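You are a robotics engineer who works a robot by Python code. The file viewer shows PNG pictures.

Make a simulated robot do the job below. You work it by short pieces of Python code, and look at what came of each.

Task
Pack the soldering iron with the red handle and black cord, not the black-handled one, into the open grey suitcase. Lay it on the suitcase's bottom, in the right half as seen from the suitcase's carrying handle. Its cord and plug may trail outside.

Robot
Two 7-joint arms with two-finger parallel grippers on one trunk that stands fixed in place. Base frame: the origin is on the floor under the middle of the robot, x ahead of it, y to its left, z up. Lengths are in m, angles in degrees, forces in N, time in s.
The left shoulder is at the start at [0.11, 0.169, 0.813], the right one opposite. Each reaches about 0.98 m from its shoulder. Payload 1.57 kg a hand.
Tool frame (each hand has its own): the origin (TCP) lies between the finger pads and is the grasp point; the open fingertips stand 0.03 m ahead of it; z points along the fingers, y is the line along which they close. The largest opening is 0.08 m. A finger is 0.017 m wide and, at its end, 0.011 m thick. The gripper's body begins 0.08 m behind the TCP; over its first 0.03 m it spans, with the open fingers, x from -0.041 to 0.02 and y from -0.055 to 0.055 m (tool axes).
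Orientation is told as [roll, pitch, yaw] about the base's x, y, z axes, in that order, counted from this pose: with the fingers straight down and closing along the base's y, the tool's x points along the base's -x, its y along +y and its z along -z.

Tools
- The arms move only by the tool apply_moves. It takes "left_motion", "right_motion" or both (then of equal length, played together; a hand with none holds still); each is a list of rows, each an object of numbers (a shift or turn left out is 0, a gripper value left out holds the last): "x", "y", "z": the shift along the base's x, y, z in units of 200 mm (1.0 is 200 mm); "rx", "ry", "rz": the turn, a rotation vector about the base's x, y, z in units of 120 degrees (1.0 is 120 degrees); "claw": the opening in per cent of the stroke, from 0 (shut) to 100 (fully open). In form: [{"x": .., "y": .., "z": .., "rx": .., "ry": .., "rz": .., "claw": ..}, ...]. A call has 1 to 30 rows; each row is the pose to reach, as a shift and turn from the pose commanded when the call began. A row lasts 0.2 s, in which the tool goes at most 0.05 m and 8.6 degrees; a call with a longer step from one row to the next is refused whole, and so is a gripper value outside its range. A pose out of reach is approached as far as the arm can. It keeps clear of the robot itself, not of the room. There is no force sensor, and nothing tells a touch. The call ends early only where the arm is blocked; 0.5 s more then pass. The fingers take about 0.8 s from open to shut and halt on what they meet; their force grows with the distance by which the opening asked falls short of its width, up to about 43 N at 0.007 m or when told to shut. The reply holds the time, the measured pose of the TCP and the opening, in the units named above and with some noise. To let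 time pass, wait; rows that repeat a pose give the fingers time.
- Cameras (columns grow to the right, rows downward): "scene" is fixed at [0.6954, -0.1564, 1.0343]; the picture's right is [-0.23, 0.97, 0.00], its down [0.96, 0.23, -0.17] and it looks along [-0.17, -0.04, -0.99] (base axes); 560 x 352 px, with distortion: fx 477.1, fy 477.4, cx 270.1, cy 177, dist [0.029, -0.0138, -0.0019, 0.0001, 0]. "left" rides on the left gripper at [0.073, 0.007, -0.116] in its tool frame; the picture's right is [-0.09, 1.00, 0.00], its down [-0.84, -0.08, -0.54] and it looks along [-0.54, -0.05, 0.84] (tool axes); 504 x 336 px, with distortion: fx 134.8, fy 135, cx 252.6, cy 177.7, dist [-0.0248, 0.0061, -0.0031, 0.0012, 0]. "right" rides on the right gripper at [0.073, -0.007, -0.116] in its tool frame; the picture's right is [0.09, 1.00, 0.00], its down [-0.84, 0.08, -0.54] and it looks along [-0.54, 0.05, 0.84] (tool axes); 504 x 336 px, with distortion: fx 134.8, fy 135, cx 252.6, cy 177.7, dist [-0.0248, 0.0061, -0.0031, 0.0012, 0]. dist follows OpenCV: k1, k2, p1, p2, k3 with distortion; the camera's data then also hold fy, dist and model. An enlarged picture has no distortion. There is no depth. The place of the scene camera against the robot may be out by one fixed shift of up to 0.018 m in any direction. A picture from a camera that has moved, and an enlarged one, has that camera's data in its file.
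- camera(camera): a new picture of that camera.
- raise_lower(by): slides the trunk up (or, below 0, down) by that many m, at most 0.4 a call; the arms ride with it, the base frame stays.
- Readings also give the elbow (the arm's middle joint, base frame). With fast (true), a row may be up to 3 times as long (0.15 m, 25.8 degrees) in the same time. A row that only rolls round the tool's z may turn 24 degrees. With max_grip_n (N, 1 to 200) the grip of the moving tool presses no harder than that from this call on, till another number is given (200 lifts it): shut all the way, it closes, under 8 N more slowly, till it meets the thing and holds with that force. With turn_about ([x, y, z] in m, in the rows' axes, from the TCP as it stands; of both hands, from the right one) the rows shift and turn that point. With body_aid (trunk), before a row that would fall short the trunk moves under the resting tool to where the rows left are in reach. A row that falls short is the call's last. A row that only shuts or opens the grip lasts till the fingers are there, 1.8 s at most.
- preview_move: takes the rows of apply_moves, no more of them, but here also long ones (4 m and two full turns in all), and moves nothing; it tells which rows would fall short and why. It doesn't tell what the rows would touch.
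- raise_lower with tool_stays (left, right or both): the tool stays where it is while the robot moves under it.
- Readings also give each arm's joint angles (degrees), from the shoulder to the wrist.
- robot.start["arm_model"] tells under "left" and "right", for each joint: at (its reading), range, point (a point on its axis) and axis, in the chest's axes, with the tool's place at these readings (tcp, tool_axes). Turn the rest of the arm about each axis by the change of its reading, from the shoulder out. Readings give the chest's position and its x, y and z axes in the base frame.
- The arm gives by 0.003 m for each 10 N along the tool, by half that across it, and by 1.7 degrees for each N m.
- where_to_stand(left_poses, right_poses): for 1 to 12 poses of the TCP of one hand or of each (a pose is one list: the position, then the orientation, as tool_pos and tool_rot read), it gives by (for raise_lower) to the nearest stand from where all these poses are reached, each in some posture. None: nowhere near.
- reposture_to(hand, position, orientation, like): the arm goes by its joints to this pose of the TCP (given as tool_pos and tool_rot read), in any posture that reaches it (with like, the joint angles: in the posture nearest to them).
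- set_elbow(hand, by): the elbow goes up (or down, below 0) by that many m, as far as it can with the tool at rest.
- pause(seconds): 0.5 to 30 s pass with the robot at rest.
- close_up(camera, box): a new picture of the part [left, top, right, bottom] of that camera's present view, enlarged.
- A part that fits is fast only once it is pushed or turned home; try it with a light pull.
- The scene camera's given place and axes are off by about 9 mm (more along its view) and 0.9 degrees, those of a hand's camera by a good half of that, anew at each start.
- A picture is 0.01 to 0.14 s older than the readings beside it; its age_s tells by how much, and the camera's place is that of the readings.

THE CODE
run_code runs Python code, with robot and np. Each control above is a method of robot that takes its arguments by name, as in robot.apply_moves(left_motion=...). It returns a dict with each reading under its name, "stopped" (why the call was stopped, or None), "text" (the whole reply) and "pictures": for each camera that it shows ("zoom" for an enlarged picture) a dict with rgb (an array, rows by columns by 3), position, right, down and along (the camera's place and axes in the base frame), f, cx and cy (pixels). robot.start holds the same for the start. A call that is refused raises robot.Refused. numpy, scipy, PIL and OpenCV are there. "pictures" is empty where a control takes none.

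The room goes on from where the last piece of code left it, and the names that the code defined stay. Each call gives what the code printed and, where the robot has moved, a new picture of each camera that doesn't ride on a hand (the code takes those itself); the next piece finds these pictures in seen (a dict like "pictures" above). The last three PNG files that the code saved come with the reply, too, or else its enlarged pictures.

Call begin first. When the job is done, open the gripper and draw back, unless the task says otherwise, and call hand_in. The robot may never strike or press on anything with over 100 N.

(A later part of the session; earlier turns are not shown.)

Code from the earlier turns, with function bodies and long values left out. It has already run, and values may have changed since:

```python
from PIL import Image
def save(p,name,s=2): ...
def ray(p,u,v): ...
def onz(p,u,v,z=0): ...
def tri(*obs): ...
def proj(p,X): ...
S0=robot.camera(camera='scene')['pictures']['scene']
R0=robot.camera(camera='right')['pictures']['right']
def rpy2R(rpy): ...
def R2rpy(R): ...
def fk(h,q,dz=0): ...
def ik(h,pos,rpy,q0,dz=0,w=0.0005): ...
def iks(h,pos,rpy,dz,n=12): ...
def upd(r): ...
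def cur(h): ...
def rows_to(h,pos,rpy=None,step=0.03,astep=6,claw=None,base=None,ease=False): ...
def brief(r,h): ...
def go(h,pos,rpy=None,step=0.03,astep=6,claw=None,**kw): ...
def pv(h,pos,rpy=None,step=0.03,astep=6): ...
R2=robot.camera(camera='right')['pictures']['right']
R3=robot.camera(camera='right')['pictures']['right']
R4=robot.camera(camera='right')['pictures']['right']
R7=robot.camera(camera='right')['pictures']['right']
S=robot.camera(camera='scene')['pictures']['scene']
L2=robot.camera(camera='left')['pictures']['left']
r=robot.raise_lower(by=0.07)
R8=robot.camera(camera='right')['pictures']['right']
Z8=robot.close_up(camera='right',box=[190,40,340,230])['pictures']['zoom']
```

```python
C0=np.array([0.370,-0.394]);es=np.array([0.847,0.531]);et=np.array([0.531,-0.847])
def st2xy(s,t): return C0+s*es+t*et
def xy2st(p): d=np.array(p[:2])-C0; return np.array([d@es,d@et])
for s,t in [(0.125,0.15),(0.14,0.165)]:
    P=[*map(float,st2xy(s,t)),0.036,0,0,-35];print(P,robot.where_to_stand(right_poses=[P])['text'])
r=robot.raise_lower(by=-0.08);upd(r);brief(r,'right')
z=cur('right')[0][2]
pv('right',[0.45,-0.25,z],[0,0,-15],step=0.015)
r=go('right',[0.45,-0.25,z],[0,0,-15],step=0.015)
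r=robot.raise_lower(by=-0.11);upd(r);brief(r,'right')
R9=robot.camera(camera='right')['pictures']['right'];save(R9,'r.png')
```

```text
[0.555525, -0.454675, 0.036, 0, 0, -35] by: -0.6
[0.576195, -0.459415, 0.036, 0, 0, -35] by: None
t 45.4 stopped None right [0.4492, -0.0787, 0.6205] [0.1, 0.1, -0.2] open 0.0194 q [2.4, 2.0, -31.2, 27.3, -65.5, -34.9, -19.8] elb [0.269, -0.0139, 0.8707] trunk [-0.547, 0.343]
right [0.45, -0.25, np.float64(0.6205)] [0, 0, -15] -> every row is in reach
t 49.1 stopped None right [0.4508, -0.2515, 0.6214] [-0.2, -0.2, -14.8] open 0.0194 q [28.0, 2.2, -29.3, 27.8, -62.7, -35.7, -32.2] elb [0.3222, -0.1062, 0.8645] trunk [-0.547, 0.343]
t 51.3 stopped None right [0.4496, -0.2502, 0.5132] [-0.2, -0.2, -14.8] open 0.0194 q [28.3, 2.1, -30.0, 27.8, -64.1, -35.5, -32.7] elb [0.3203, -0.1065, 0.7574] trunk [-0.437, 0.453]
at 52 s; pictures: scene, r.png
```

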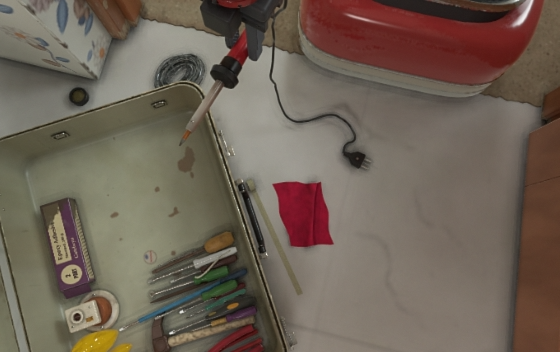

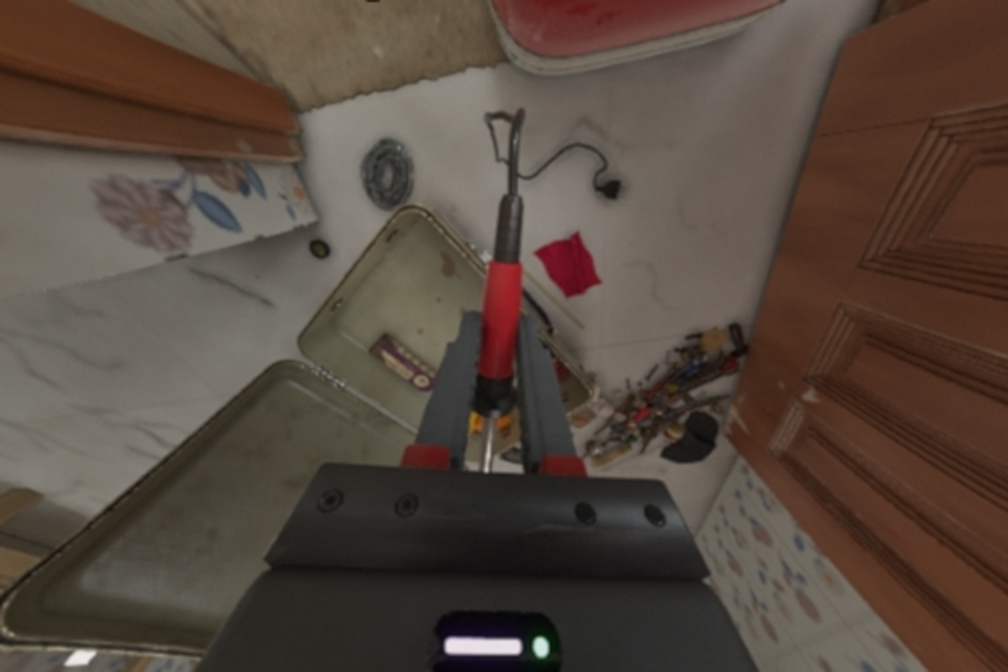

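```python
z=cur('right')[0][2]
r=go('right',[0.46,-0.34,z],[0,0,-28],step=0.015)
r=robot.raise_lower(by=-0.14);upd(r);brief(r,'right')
R10=robot.camera(camera='right')['pictures']['right'];save(R10,'r0.png')
r=robot.raise_lower(by=-0.13);upd(r);brief(r,'right')
R11=robot.camera(camera='right')['pictures']['right'];save(R11,'r.png')
for P in [[0.545,-0.455,0.036,0,0,-38],[0.55,-0.46,0.036,0,0,-38]]:
    print(P,robot.where_to_stand(right_poses=[P])['text'])
```

```text
t 53.5 stopped None right [0.4611, -0.3399, 0.5119] [0.3, 0.2, -28.1] open 0.0194 q [47.8, 4.1, -28.8, 24.2, -59.2, -35.4, -25.6] elb [0.3495, -0.1849, 0.7591] trunk [-0.437, 0.453]
t 56.0 stopped None right [0.4607, -0.3417, 0.3729] [0.2, 0.1, -28.1] open 0.0194 q [47.8, 4.1, -29.3, 24.3, -60.3, -35.4, -26.2] elb [0.3534, -0.1816, 0.6216] trunk [-0.297, 0.593]
t 58.2 stopped None right [0.4628, -0.3403, 0.2425] [0.2, 0.2, -28.1] open 0.0194 q [48.1, 4.0, -29.4, 24.2, -60.4, -35.3, -26.2] elb [0.3515, -0.1821, 0.4906] trunk [-0.167, 0.723]
[0.545, -0.455, 0.036, 0, 0, -38] by: None
[0.55, -0.46, 0.036, 0, 0, -38] by: None
at 58 s; pictures: scene, r0.png, r.png
```

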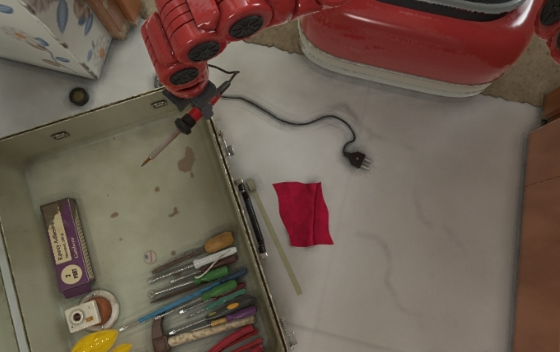

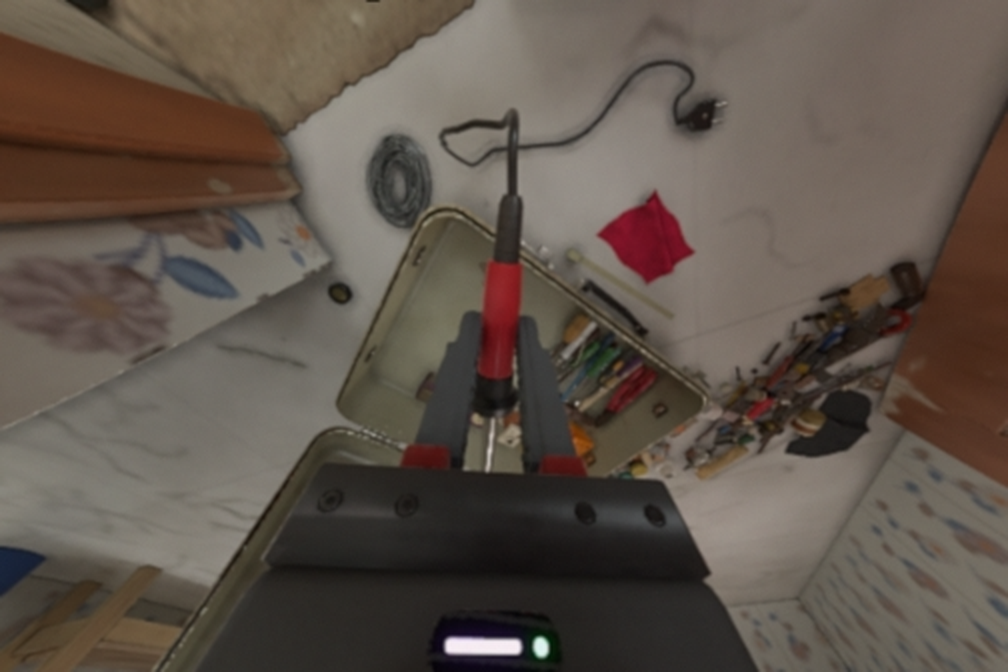

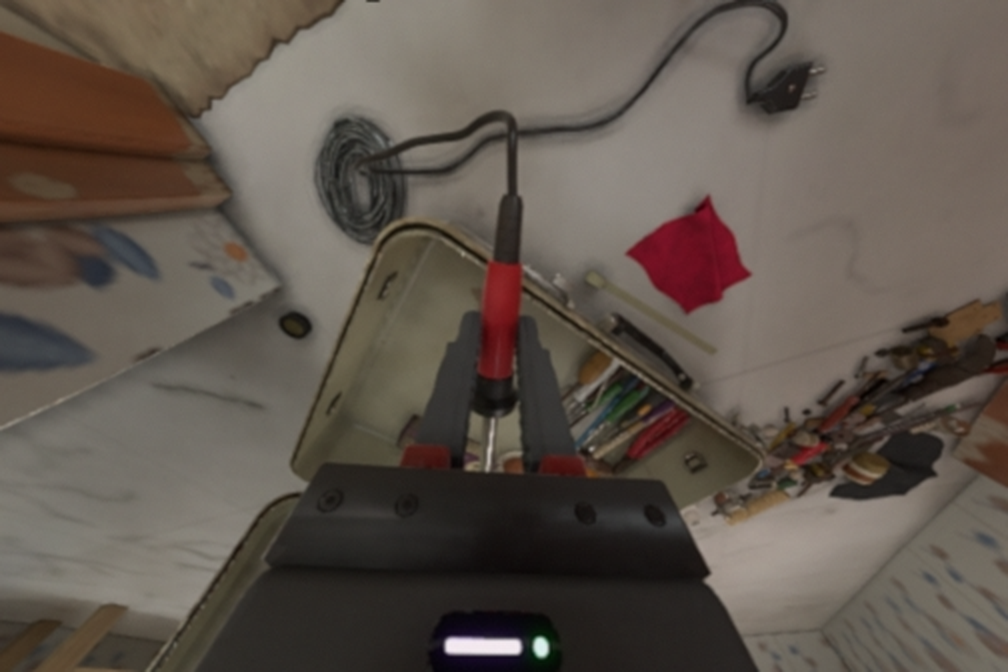

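```python
print('coil',onz(R11,360/2,180/2,0.01),onz(R10,399/2,180/2,0.01),onz(R0,457/2,82/2,0.01))
print('bend',tri((R11,364/2,166/2),(seen['scene'],155,80)))
pv('right',[0.545,-0.45,0.22],[0,0,-38],step=0.012)
r=go('right',[0.545,-0.45,0.22],[0,0,-38],step=0.012)
R12=robot.camera(camera='right')['pictures']['right'];save(R12,'r.png')
Z12=robot.close_up(camera='right',box=[130,40,370,240])['pictures']['zoom'];save(Z12,'z6.png',2)
```

```text
coil [ 0.331 -0.457  0.01 ] [ 0.3297 -0.4598  0.01  ] [ 0.3311 -0.4632  0.01  ]
bend (array([ 0.2104, -0.6549, -0.5018]), [0.015925581158620798, 0.015925581158620708])
right [0.545, -0.45, 0.22] [0, 0, -38] -> every row is in reach
t 61.5 stopped None right [0.5428, -0.4511, 0.2192] [-0.2, 0.1, -38.0] open 0.0194 q [69.4, 16.4, -23.4, 6.7, -28.9, -29.0, 9.4] elb [0.3818, -0.3584, 0.5193] trunk [-0.167, 0.723]
at 62 s; pictures: scene, r.png, z6.png
```

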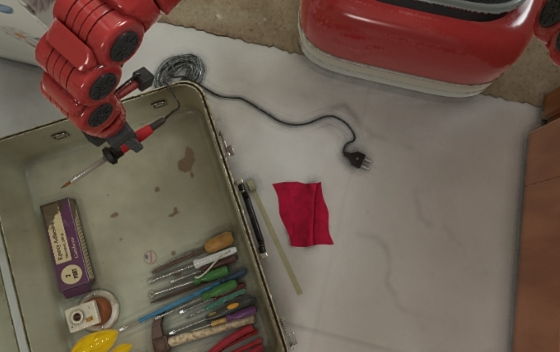

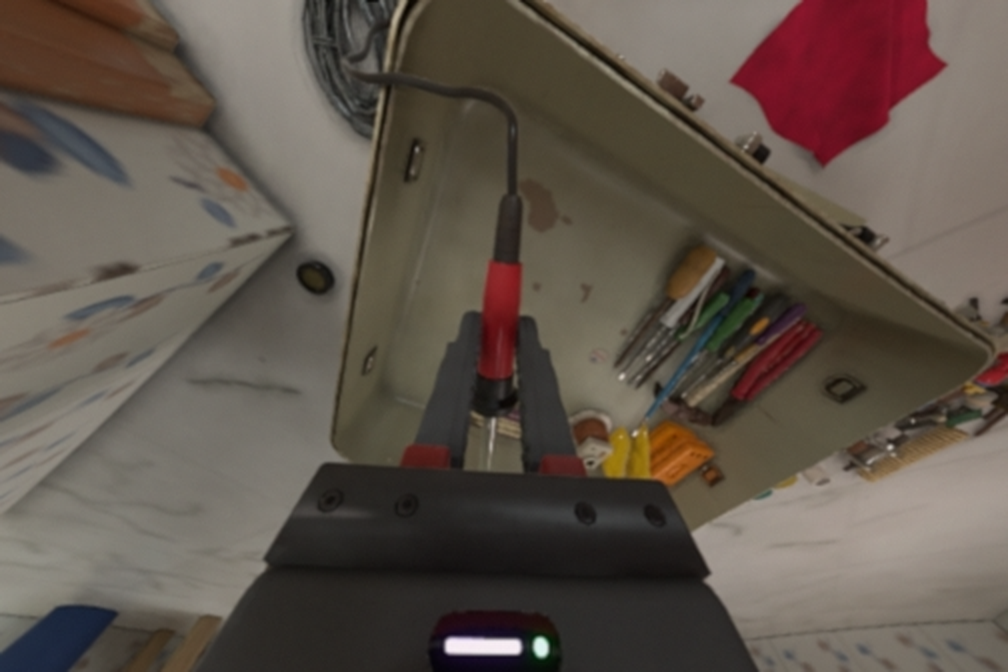

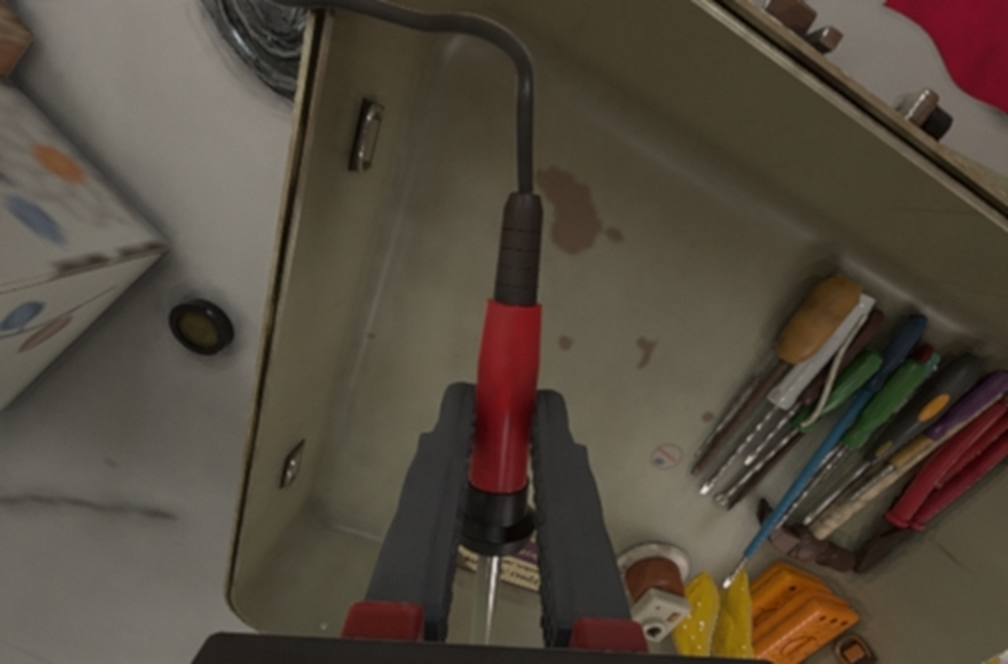

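```python
r=robot.raise_lower(by=-0.06);upd(r);brief(r,'right')
r=robot.raise_lower(by=-0.06);upd(r);brief(r,'right')
R13=robot.camera(camera='right')['pictures']['right'];save(R13,'r.png')
Z13=robot.close_up(camera='right',box=[130,40,370,240])['pictures']['zoom'];save(Z13,'z6.png',2)
z=robot.close_up(camera='scene',box=[40,30,280,240])['pictures']['zoom'];save(z,'z1.png',2)
```

```text
t 62.7 stopped None right [0.5444, -0.4508, 0.1614] [-0.2, 0.1, -38.1] open 0.0194 q [69.1, 16.5, -23.2, 6.6, -28.5, -28.8, 9.5] elb [0.3804, -0.357, 0.4599] trunk [-0.107, 0.783]
t 64.0 stopped None right [0.5436, -0.4499, 0.1001] [-0.3, 0.1, -38.1] open 0.0194 q [69.2, 16.4, -23.2, 6.6, -28.6, -28.8, 9.4] elb [0.3806, -0.3595, 0.4007] trunk [-0.047, 0.843]
at 64 s; pictures: scene, r.png, z6.png, z1.png
```

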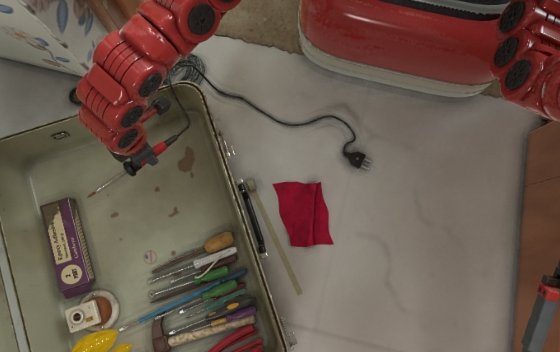

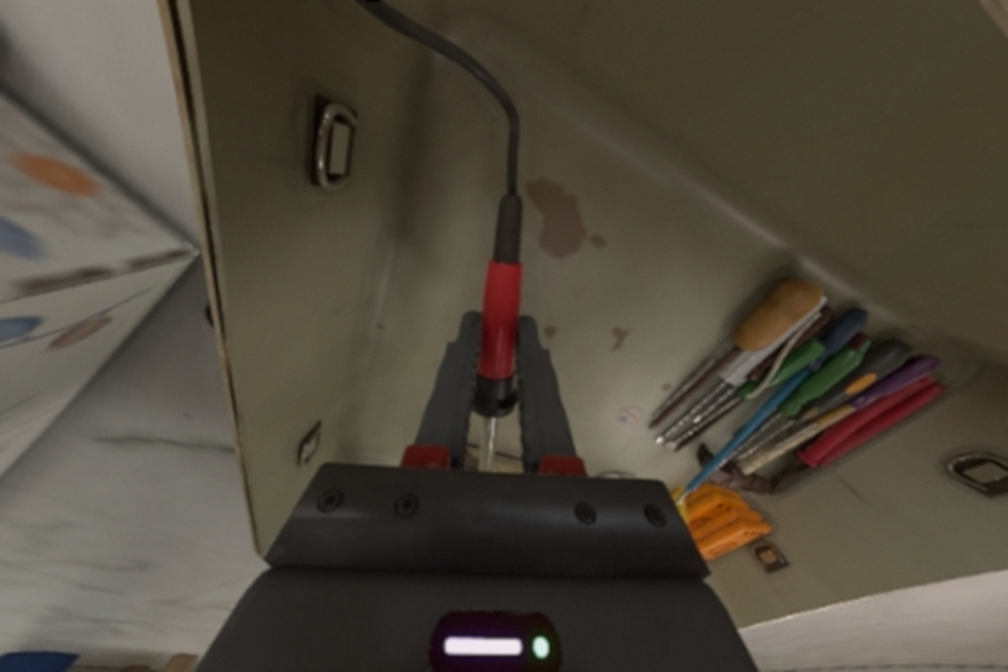

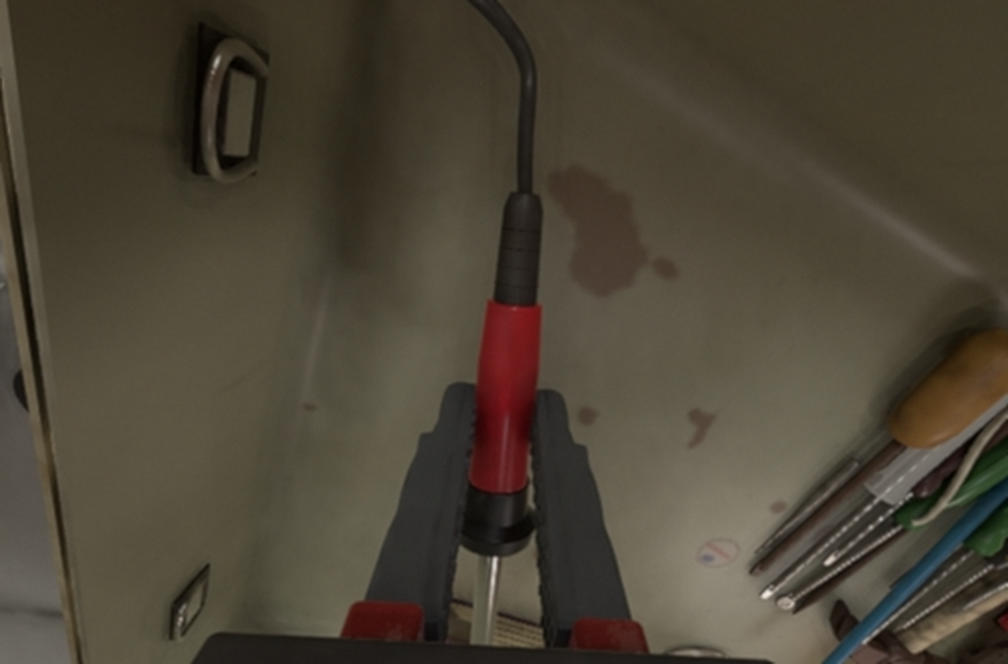

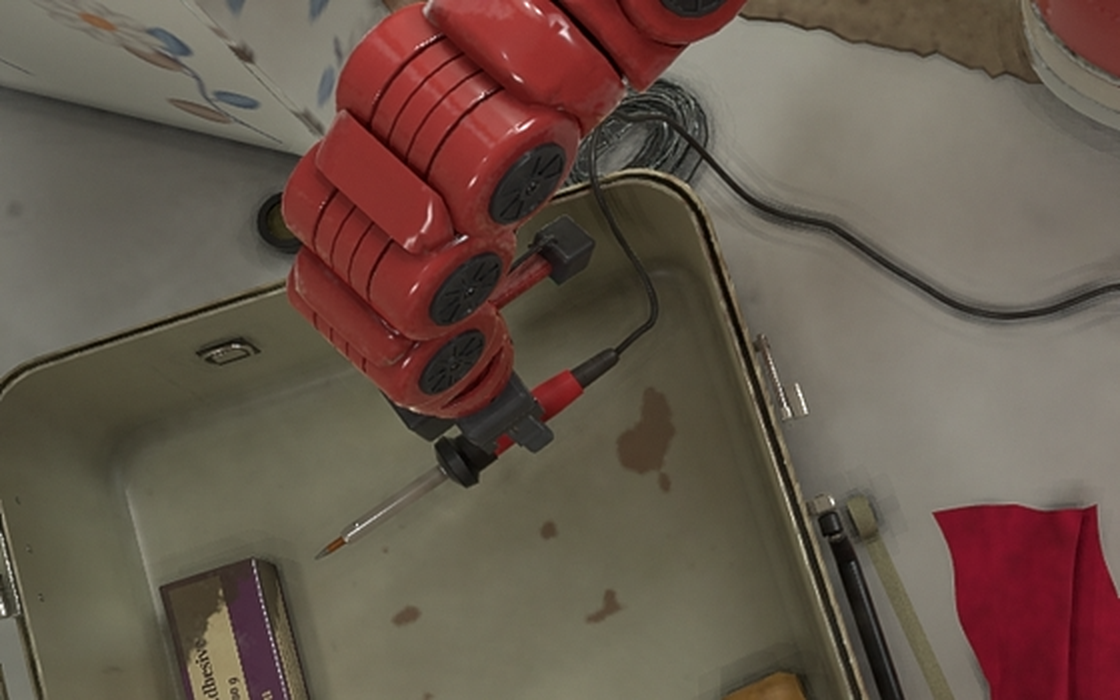

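```python
ZS=z
for n,a,b in [('small',(614,235),(665,268)),('dot',(565,343),(587,416)),('Y',(644,350),(700,424)),('dot2',(707,417),(778,508)),('sticker',(666,457),(718,553)),('tiny',(371,337),(310,407))]:
    o=[(Z12,a[0]/2,a[1]/2),(Z13,b[0]/2,b[1]/2)]
    print(n,tri(*o))
print('dot',tri((Z13,587/2,416/2),(R2,298/2,300/2),(R0,470/2,306/2)))
print('dotb',tri((Z13,587/2,416/2),(R2,268/2,340/2),(R0,470/2,306/2)))
print('small',tri((Z13,665/2,268/2),(R0,510/2,281/2)))
print('floor ref (cloth corners, vertical move)',tri((R4,108/2,212/2),(R3,246/2,203/2)),tri((R4,246/2,177/2),(R3,338/2,179/2)),tri((R4,369/2,352/2),(R3,407/2,304/2)))
print(Z12['position'],Z13['position'])
```

```text
small (array([ 0.5438, -0.3776,  0.0243]), [0.0002878470788226847, 0.00028784707882273955])
dot (array([ 0.5913, -0.4382,  0.0166]), [0.0007046409896991109, 0.0007046409896991151])
Y (array([ 0.6286, -0.3909,  0.0149]), [0.0006064902783433662, 0.0006064902783433747])
dot2 (array([ 0.7121, -0.3705,  0.0111]), [3.592337758177494e-05, 3.592337758166678e-05])
sticker (array([ 0.7341, -0.414 ,  0.0074]), [0.000537616061863739, 0.0005376160618636197])
tiny (array([ 0.5119, -0.5636,  0.0027]), [0.0010144911702033473, 0.001014491170203342])
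dot (array([ 0.5968, -0.441 ,  0.006 ]), [0.002156082654380981, 0.0016678957306962797, 0.0029991937701781225])
dotb (array([ 0.5789, -0.4297,  0.0825]), [0.020446921090241037, 0.03645844057351486, 0.01668355923096793])
small (array([ 0.5302, -0.3848,  0.0648]), [0.0008132579492413954, 0.0008132579492414626])
floor ref (cloth corners, vertical move) (array([ 0.5283, -0.1925,  0.0063]), [9.093685142027209e-05, 9.093685142020125e-05]) (array([ 0.5001, -0.0973,  0.0027]), [4.426080782367159e-05, 4.42608078237075e-05]) (array([ 0.6224, -0.0437,  0.0019]), [0.00022741057401855452, 0.00022741057401854883])
[ 0.4812 -0.4118  0.3362] [ 0.4829 -0.4108  0.2163]
at 64 s; pictures: none, as the robot has not moved
```

```python
A=[(614,235),(565,343),(644,350),(707,417),(666,457),(371,337)];B=[(665,268),(587,416),(700,424),(778,508),(718,553),(310,407)]
def spread(p,pts,h,sc=2):
    X=np.array([onz(p,u/sc,v/sc,h)[:2] for u,v in pts]);return np.sqrt(((X-X.mean(0))**2).sum(1).mean())
for h in [-0.005,0,0.005,0.01,0.015]:
    print(h,spread(Z12,A,h),spread(Z13,B,h))
print('floor')
for h in [-0.005,0,0.005,0.01]:
    print(h,spread(R3,[(246,203),(338,179),(407,304)],h),spread(R4,[(108,212),(246,177),(369,352)],h))
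print('scene vs hand')
for h in [-0.005,0,0.005,0.01,0.015]:
    print(h,spread(ZS,[(664,482),(548,530),(606,605)],h),spread(Z13,B[:3],h))
pv('right',[0.544,-0.45,0.07],[0,0,-38],step=0.01)
```

```text
-0.005 0.10858800096452356 0.11018071051026099
0 0.10699673483081133 0.10769131352629671
0.005 0.10540546869709908 0.10520191654233238
0.01 0.10381420256338683 0.102712519558368
0.015 0.1022229364296746 0.1002231225744037
floor
-0.005 0.08369619991924172 0.08555674645854174
0 0.08235319286020382 0.08345047500461408
0.005 0.08101018580116591 0.0813442035506864
0.01 0.07966717874212803 0.07923793209675872
scene vs hand
-0.005 0.04553881875238968 0.04666656894455788
0 0.04531973466332787 0.04561219549348337
0.005 0.04510065057426605 0.044557822042408865
0.01 0.04488156648520424 0.04350344859133435
0.015 0.04466248239614243 0.04244907514025985
right [0.544, -0.45, 0.07] [0, 0, -38] -> every row is in reach
at 64 s; pictures: scene
```

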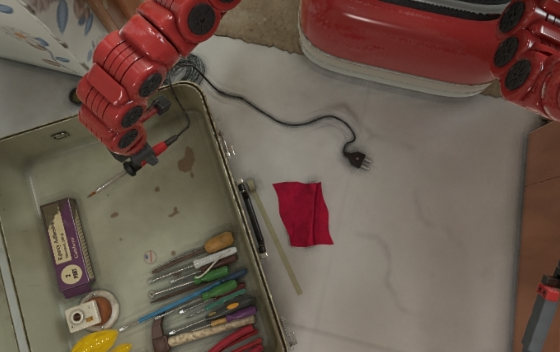

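```python
r=robot.raise_lower(by=-0.035);upd(r);brief(r,'right')
pv('right',[0.544,-0.45,0.038],[0,0,-38],step=0.005)
r=go('right',[0.544,-0.45,0.046],[0,0,-38],step=0.005)
r=robot.pause(seconds=0.5);upd(r);brief(r,'right')
Z14=robot.close_up(camera='right',box=[130,40,370,240])['pictures']['zoom'];save(Z14,'z6.png',2)
Z15=robot.close_up(camera='right',box=[190,110,320,230])['pictures']['zoom'];save(Z15,'z7.png',2)
z=robot.close_up(camera='scene',box=[40,30,280,240])['pictures']['zoom'];save(z,'z1.png',2)
```

```text
t 65.2 stopped None right [0.5441, -0.4512, 0.0651] [-0.3, -0.1, -37.9] open 0.0194 q [68.9, 16.4, -23.0, 6.6, -28.4, -28.8, 9.4] elb [0.3793, -0.3619, 0.3632] trunk [-0.012, 0.878]
right [0.544, -0.45, 0.038] [0, 0, -38] -> every row is in reach
t 67.2 stopped None right [0.544, -0.4503, 0.0447] [0.1, -0.3, -38.1] open 0.0194 q [66.9, 17.2, -21.0, 5.0, -25.1, -26.8, 10.8] elb [0.3814, -0.371, 0.3597] trunk [-0.012, 0.878]
t 67.7 stopped None right [0.5439, -0.4501, 0.0445] [0.2, -0.3, -38.0] open 0.0194 q [66.9, 17.2, -21.0, 5.0, -25.1, -26.8, 10.8] elb [0.3804, -0.3639, 0.3568] trunk [-0.012, 0.878]
at 68 s; pictures: scene, z6.png, z7.png, z1.png
```

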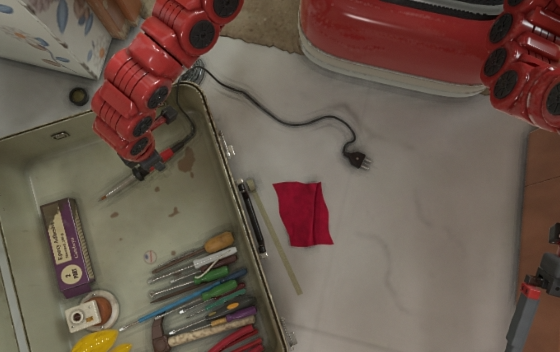

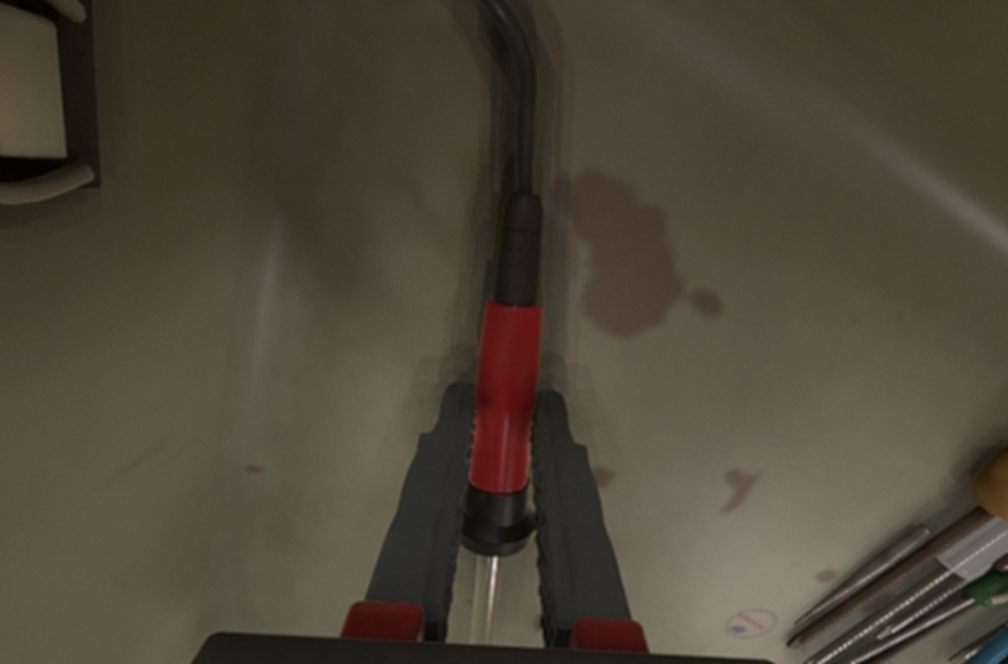

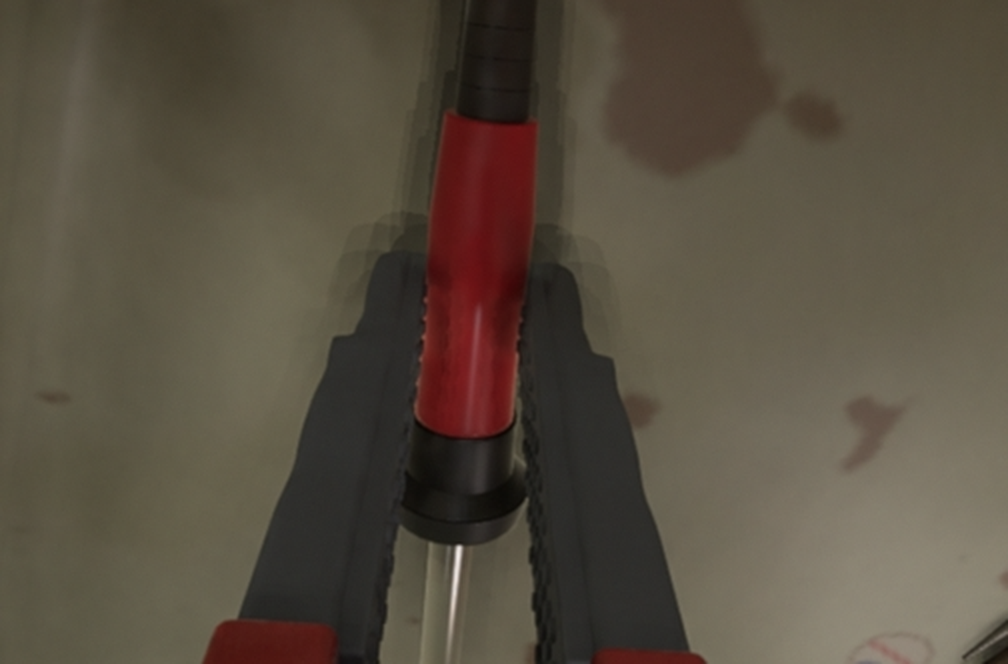

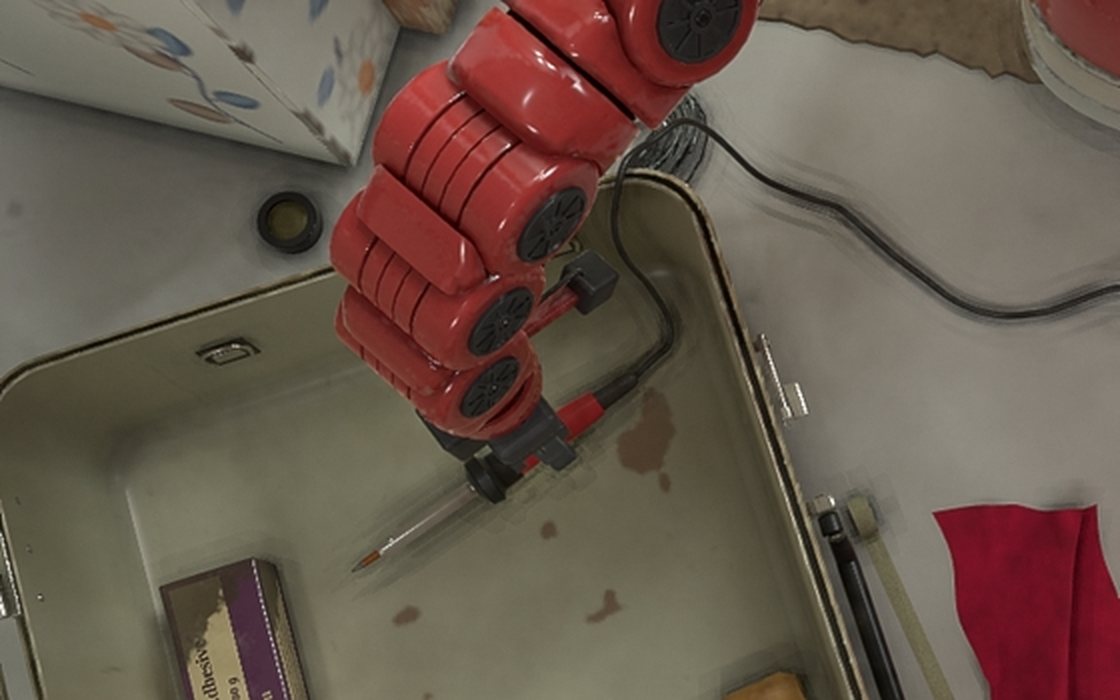

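```python
A=[(665,268),(700,424),(778,508),(718,553),(310,407)];B=[(705,301),(740,486),(826,576),(751,623),(254,469)]
for h in [0,0.005,0.01]: print(h,spread(Z13,A,h),spread(Z14,B,h))
r=robot.apply_moves(right_motion=[dict(z=-0.002/0.2),dict(z=-0.004/0.2),dict(z=-0.0055/0.2),dict(z=-0.0055/0.2)]);upd(r);brief(r,'right')
r=robot.pause(seconds=0.5);upd(r);brief(r,'right')
Z16=robot.close_up(camera='right',box=[190,110,320,230])['pictures']['zoom'];save(Z16,'z7.png',2)
```

```text
0 0.11693361402675075 0.11755976665998688
0.005 0.11423057163131037 0.11389061039719076
0.01 0.11152752923586992 0.11022145413439469
t 68.6 stopped None right [0.5445, -0.4506, 0.0407] [0.2, -0.2, -38.0] open 0.0194 q [65.9, 17.6, -20.2, 4.4, -23.7, -26.2, 11.2] elb [0.3807, -0.3662, 0.3587] trunk [-0.012, 0.878]
t 69.1 stopped None right [0.5446, -0.4507, 0.0407] [0.2, -0.3, -38.0] open 0.0194 q [65.9, 17.6, -20.2, 4.4, -23.7, -26.2, 11.2] elb [0.3807, -0.3662, 0.3587] trunk [-0.012, 0.878]
at 69 s; pictures: scene, z7.png
```

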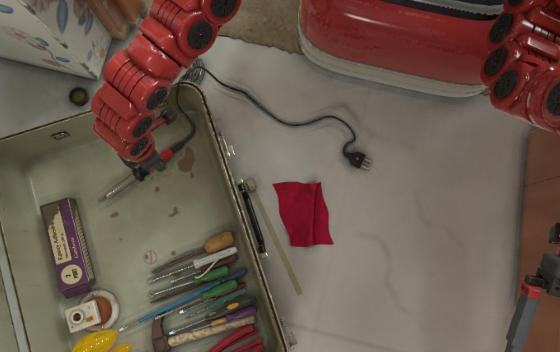

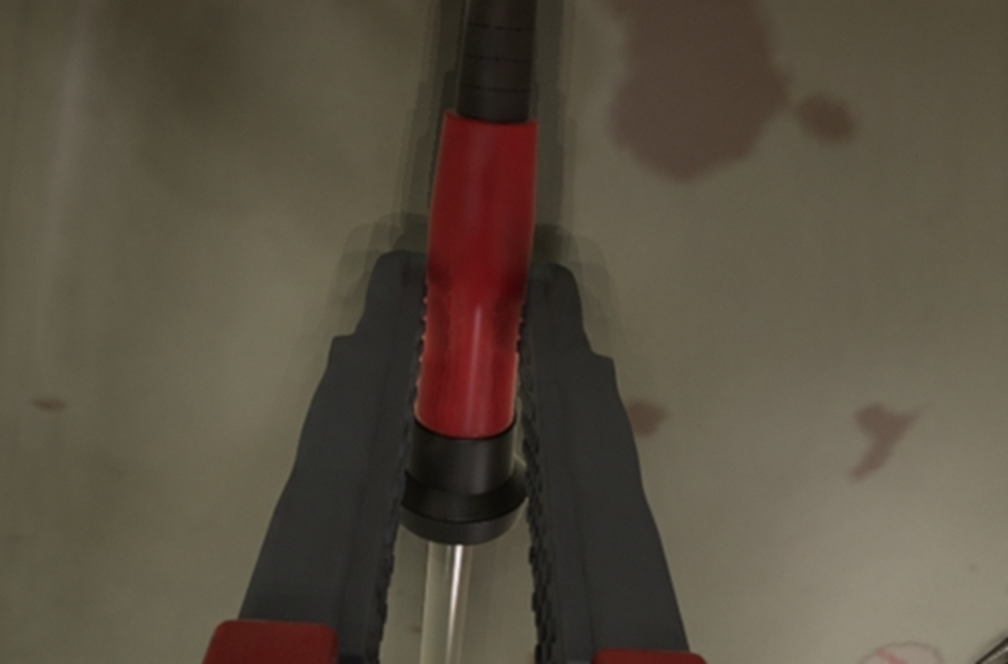

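```python
r=robot.apply_moves(right_motion=[dict(z=-0.0025/0.2),dict(z=-0.0025/0.2)]);upd(r);brief(r,'right')
r=robot.pause(seconds=0.5);upd(r);brief(r,'right')
Z16=robot.close_up(camera='right',box=[190,110,320,230])['pictures']['zoom'];save(Z16,'z7.png',2)
r=robot.apply_moves(right_motion=[dict(claw=c) for c in [22,26,30,34,38,44,50,55]]);upd(r);brief(r,'right')
r=robot.pause(seconds=1.0);upd(r);brief(r,'right')
Z17=robot.close_up(camera='right',box=[190,110,320,230])['pictures']['zoom'];save(Z17,'z8.png',2)
z=robot.close_up(camera='scene',box=[40,30,280,240])['pictures']['zoom'];save(z,'z1.png',2)
```

```text
t 69.5 stopped None right [0.5449, -0.4509, 0.0406] [0.1, -0.3, -38.0] open 0.0194 q [65.7, 17.7, -20.1, 4.3, -23.3, -26.1, 11.3] elb [0.3833, -0.3704, 0.3619] trunk [-0.012, 0.878]
t 70.0 stopped None right [0.545, -0.451, 0.0406] [0.1, -0.3, -38.0] open 0.0194 q [65.7, 17.7, -20.1, 4.3, -23.4, -26.1, 11.3] elb [0.3833, -0.3704, 0.3619] trunk [-0.012, 0.878]
t 72.3 stopped None right [0.5439, -0.4485, 0.0364] [0.3, -0.2, -38.0] open 0.0441 q [65.1, 17.9, -19.6, 3.9, -22.4, -25.8, 11.6] elb [0.3848, -0.3708, 0.361] trunk [-0.012, 0.878]
t 73.3 stopped None right [0.5441, -0.4484, 0.0364] [0.3, -0.2, -38.0] open 0.0441 q [65.1, 17.9, -19.6, 3.9, -22.4, -25.8, 11.6] elb [0.3848, -0.3708, 0.361] trunk [-0.012, 0.878]
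at 73 s; pictures: scene, z7.png, z8.png, z1.png
```

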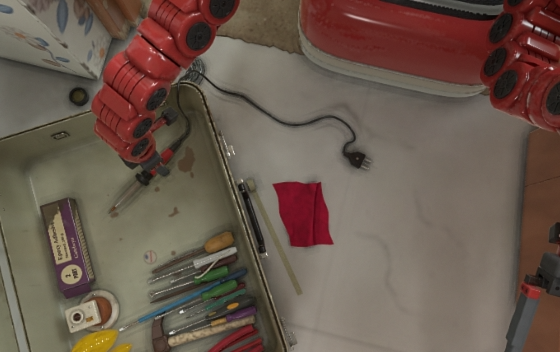

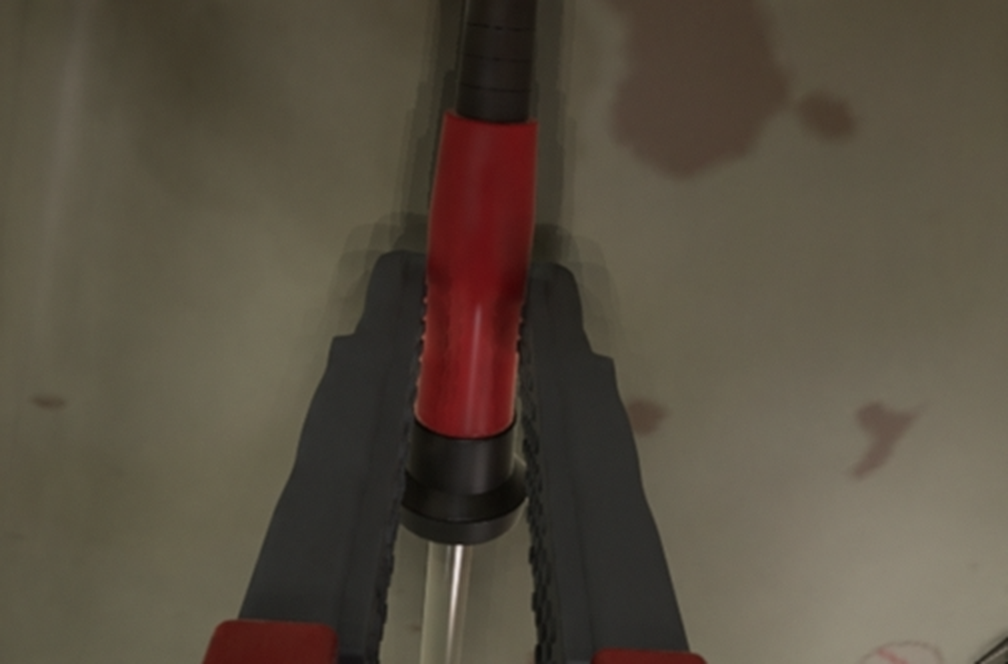

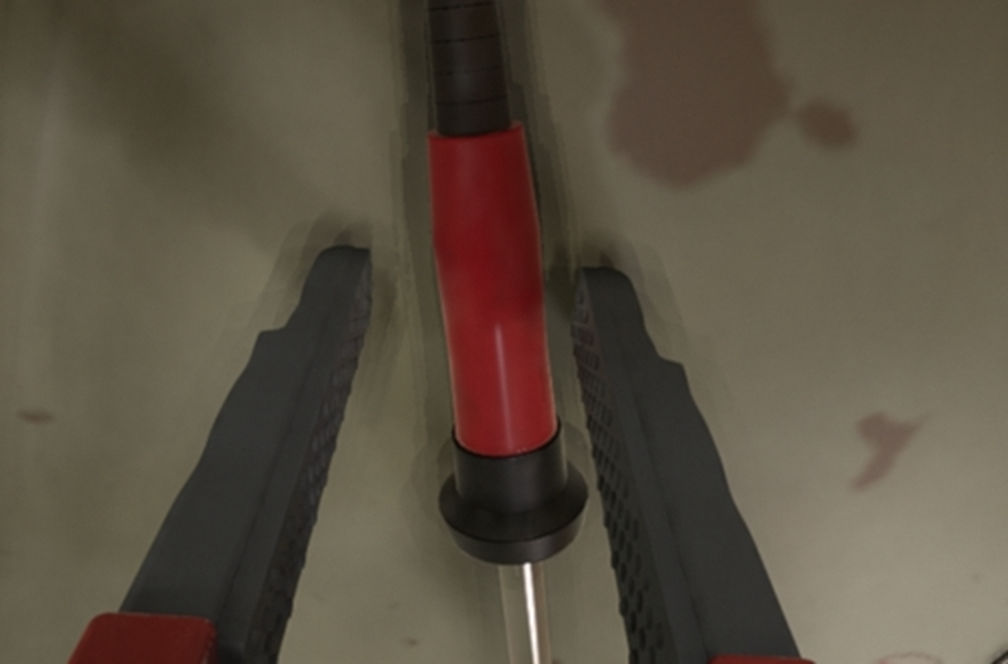

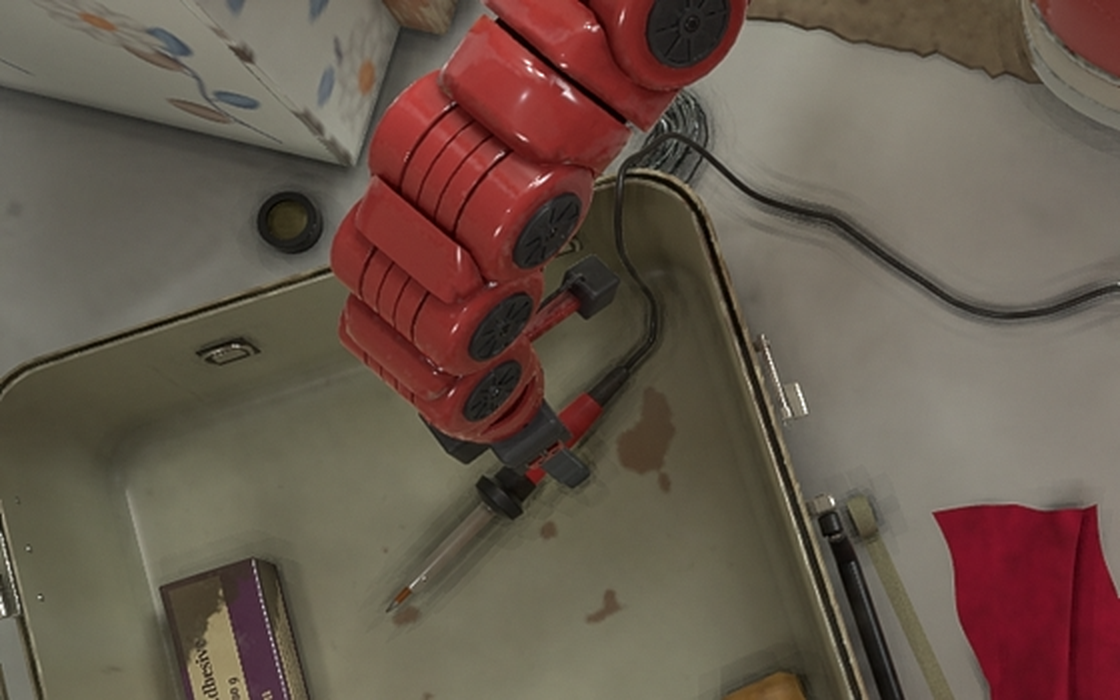

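```python
r=robot.apply_moves(right_motion=[dict(claw=65,z=0.003/0.2),dict(claw=75,z=0.006/0.2),dict(claw=75,z=0.01/0.2),dict(claw=75,z=0.02/0.2),dict(claw=75,z=0.03/0.2)]);upd(r);brief(r,'right')
r=robot.raise_lower(by=0.22);upd(r);brief(r,'right')
R18=robot.camera(camera='right')['pictures']['right'];save(R18,'r.png')
pv('right',[0.47,-0.2,0.33],[0,0,-10])
```

```text
t 74.8 stopped None right [0.5429, -0.4517, 0.0672] [0.2, -0.3, -38.1] open 0.0603 q [69.9, 16.4, -23.4, 6.5, -28.4, -28.7, 9.3] elb [0.3808, -0.3612, 0.3678] trunk [-0.012, 0.878]
t 77.8 stopped None right [0.5436, -0.4503, 0.2849] [0.3, -0.2, -38.1] open 0.0603 q [70.0, 16.5, -23.5, 6.3, -28.3, -28.6, 9.7] elb [0.3809, -0.3639, 0.587] trunk [-0.232, 0.658]
right [0.47, -0.2, 0.33] [0, 0, -10] -> every row is in reach
at 78 s; pictures: scene, r.png
```

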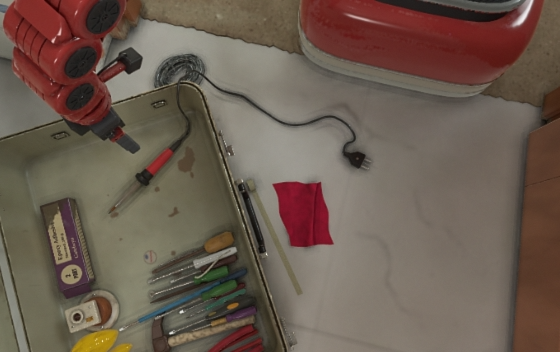

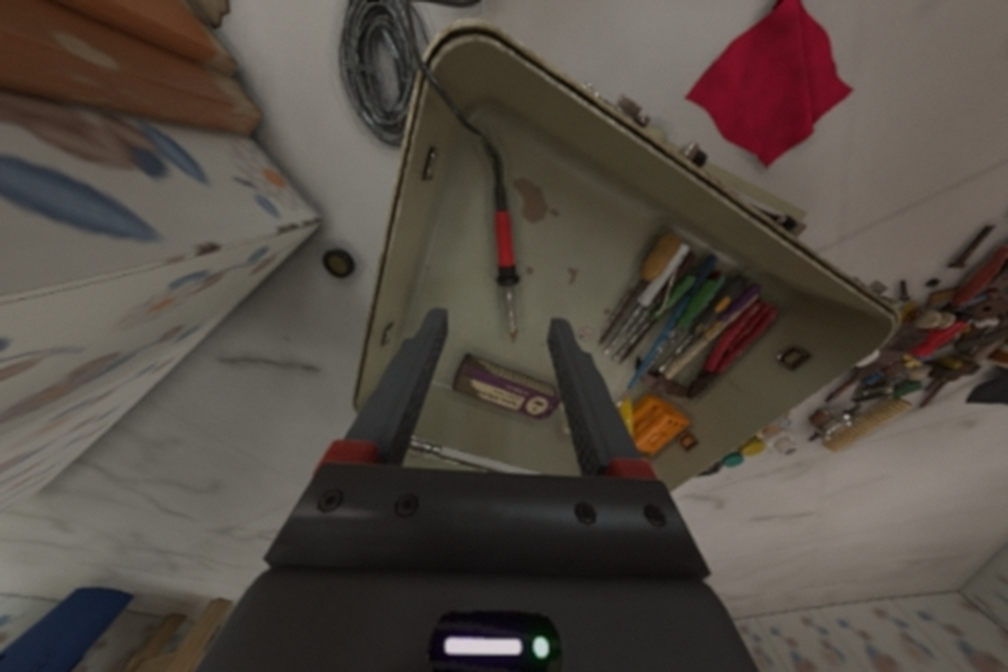

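```python
Sa=robot.camera(camera='scene')['pictures']['scene']
r=go('right',[0.47,-0.2,0.34],[0,0,-10],claw=100)
r=robot.pause(seconds=4);upd(r)
Sb=robot.camera(camera='scene')['pictures']['scene']
z=robot.close_up(camera='scene',box=[40,30,280,240])['pictures']['zoom'];save(z,'z1.png',2)
R19=robot.camera(camera='right')['pictures']['right'];save(R19,'r.png')
for n,uv in [('tip',(513,341)),('collar',(508,277)),('rear',(500,186))]:
    X=onz(R18,uv[0]/2,uv[1]/2,0.018);print(n,X,xy2st(X))
print('far corner',xy2st(onz(R18,893/2,318/2,0.135)))
Image.fromarray(np.vstack([S0['rgb'],Sb['rgb']]).astype(np.uint8)).resize((1120,1408),Image.LANCZOS).save('cmp.png')
```

```text
t 80.2 stopped None right [0.471, -0.2008, 0.3406] [-0.2, -0.3, -10.4] open 0.08 q [19.0, 3.6, -32.1, 28.2, -70.4, -36.6, -30.6] elb [0.3272, -0.0742, 0.5809] trunk [-0.232, 0.658]
tip [ 0.6733 -0.5198  0.018 ] [0.19   0.2676]
collar [ 0.5805 -0.4705  0.018 ] [0.1377 0.1766]
rear [ 0.4824 -0.4196  0.018 ] [0.0816 0.0813]
far corner [0.5258 0.0063]
at 84 s; pictures: scene, z1.png, r.png, cmp.png
```

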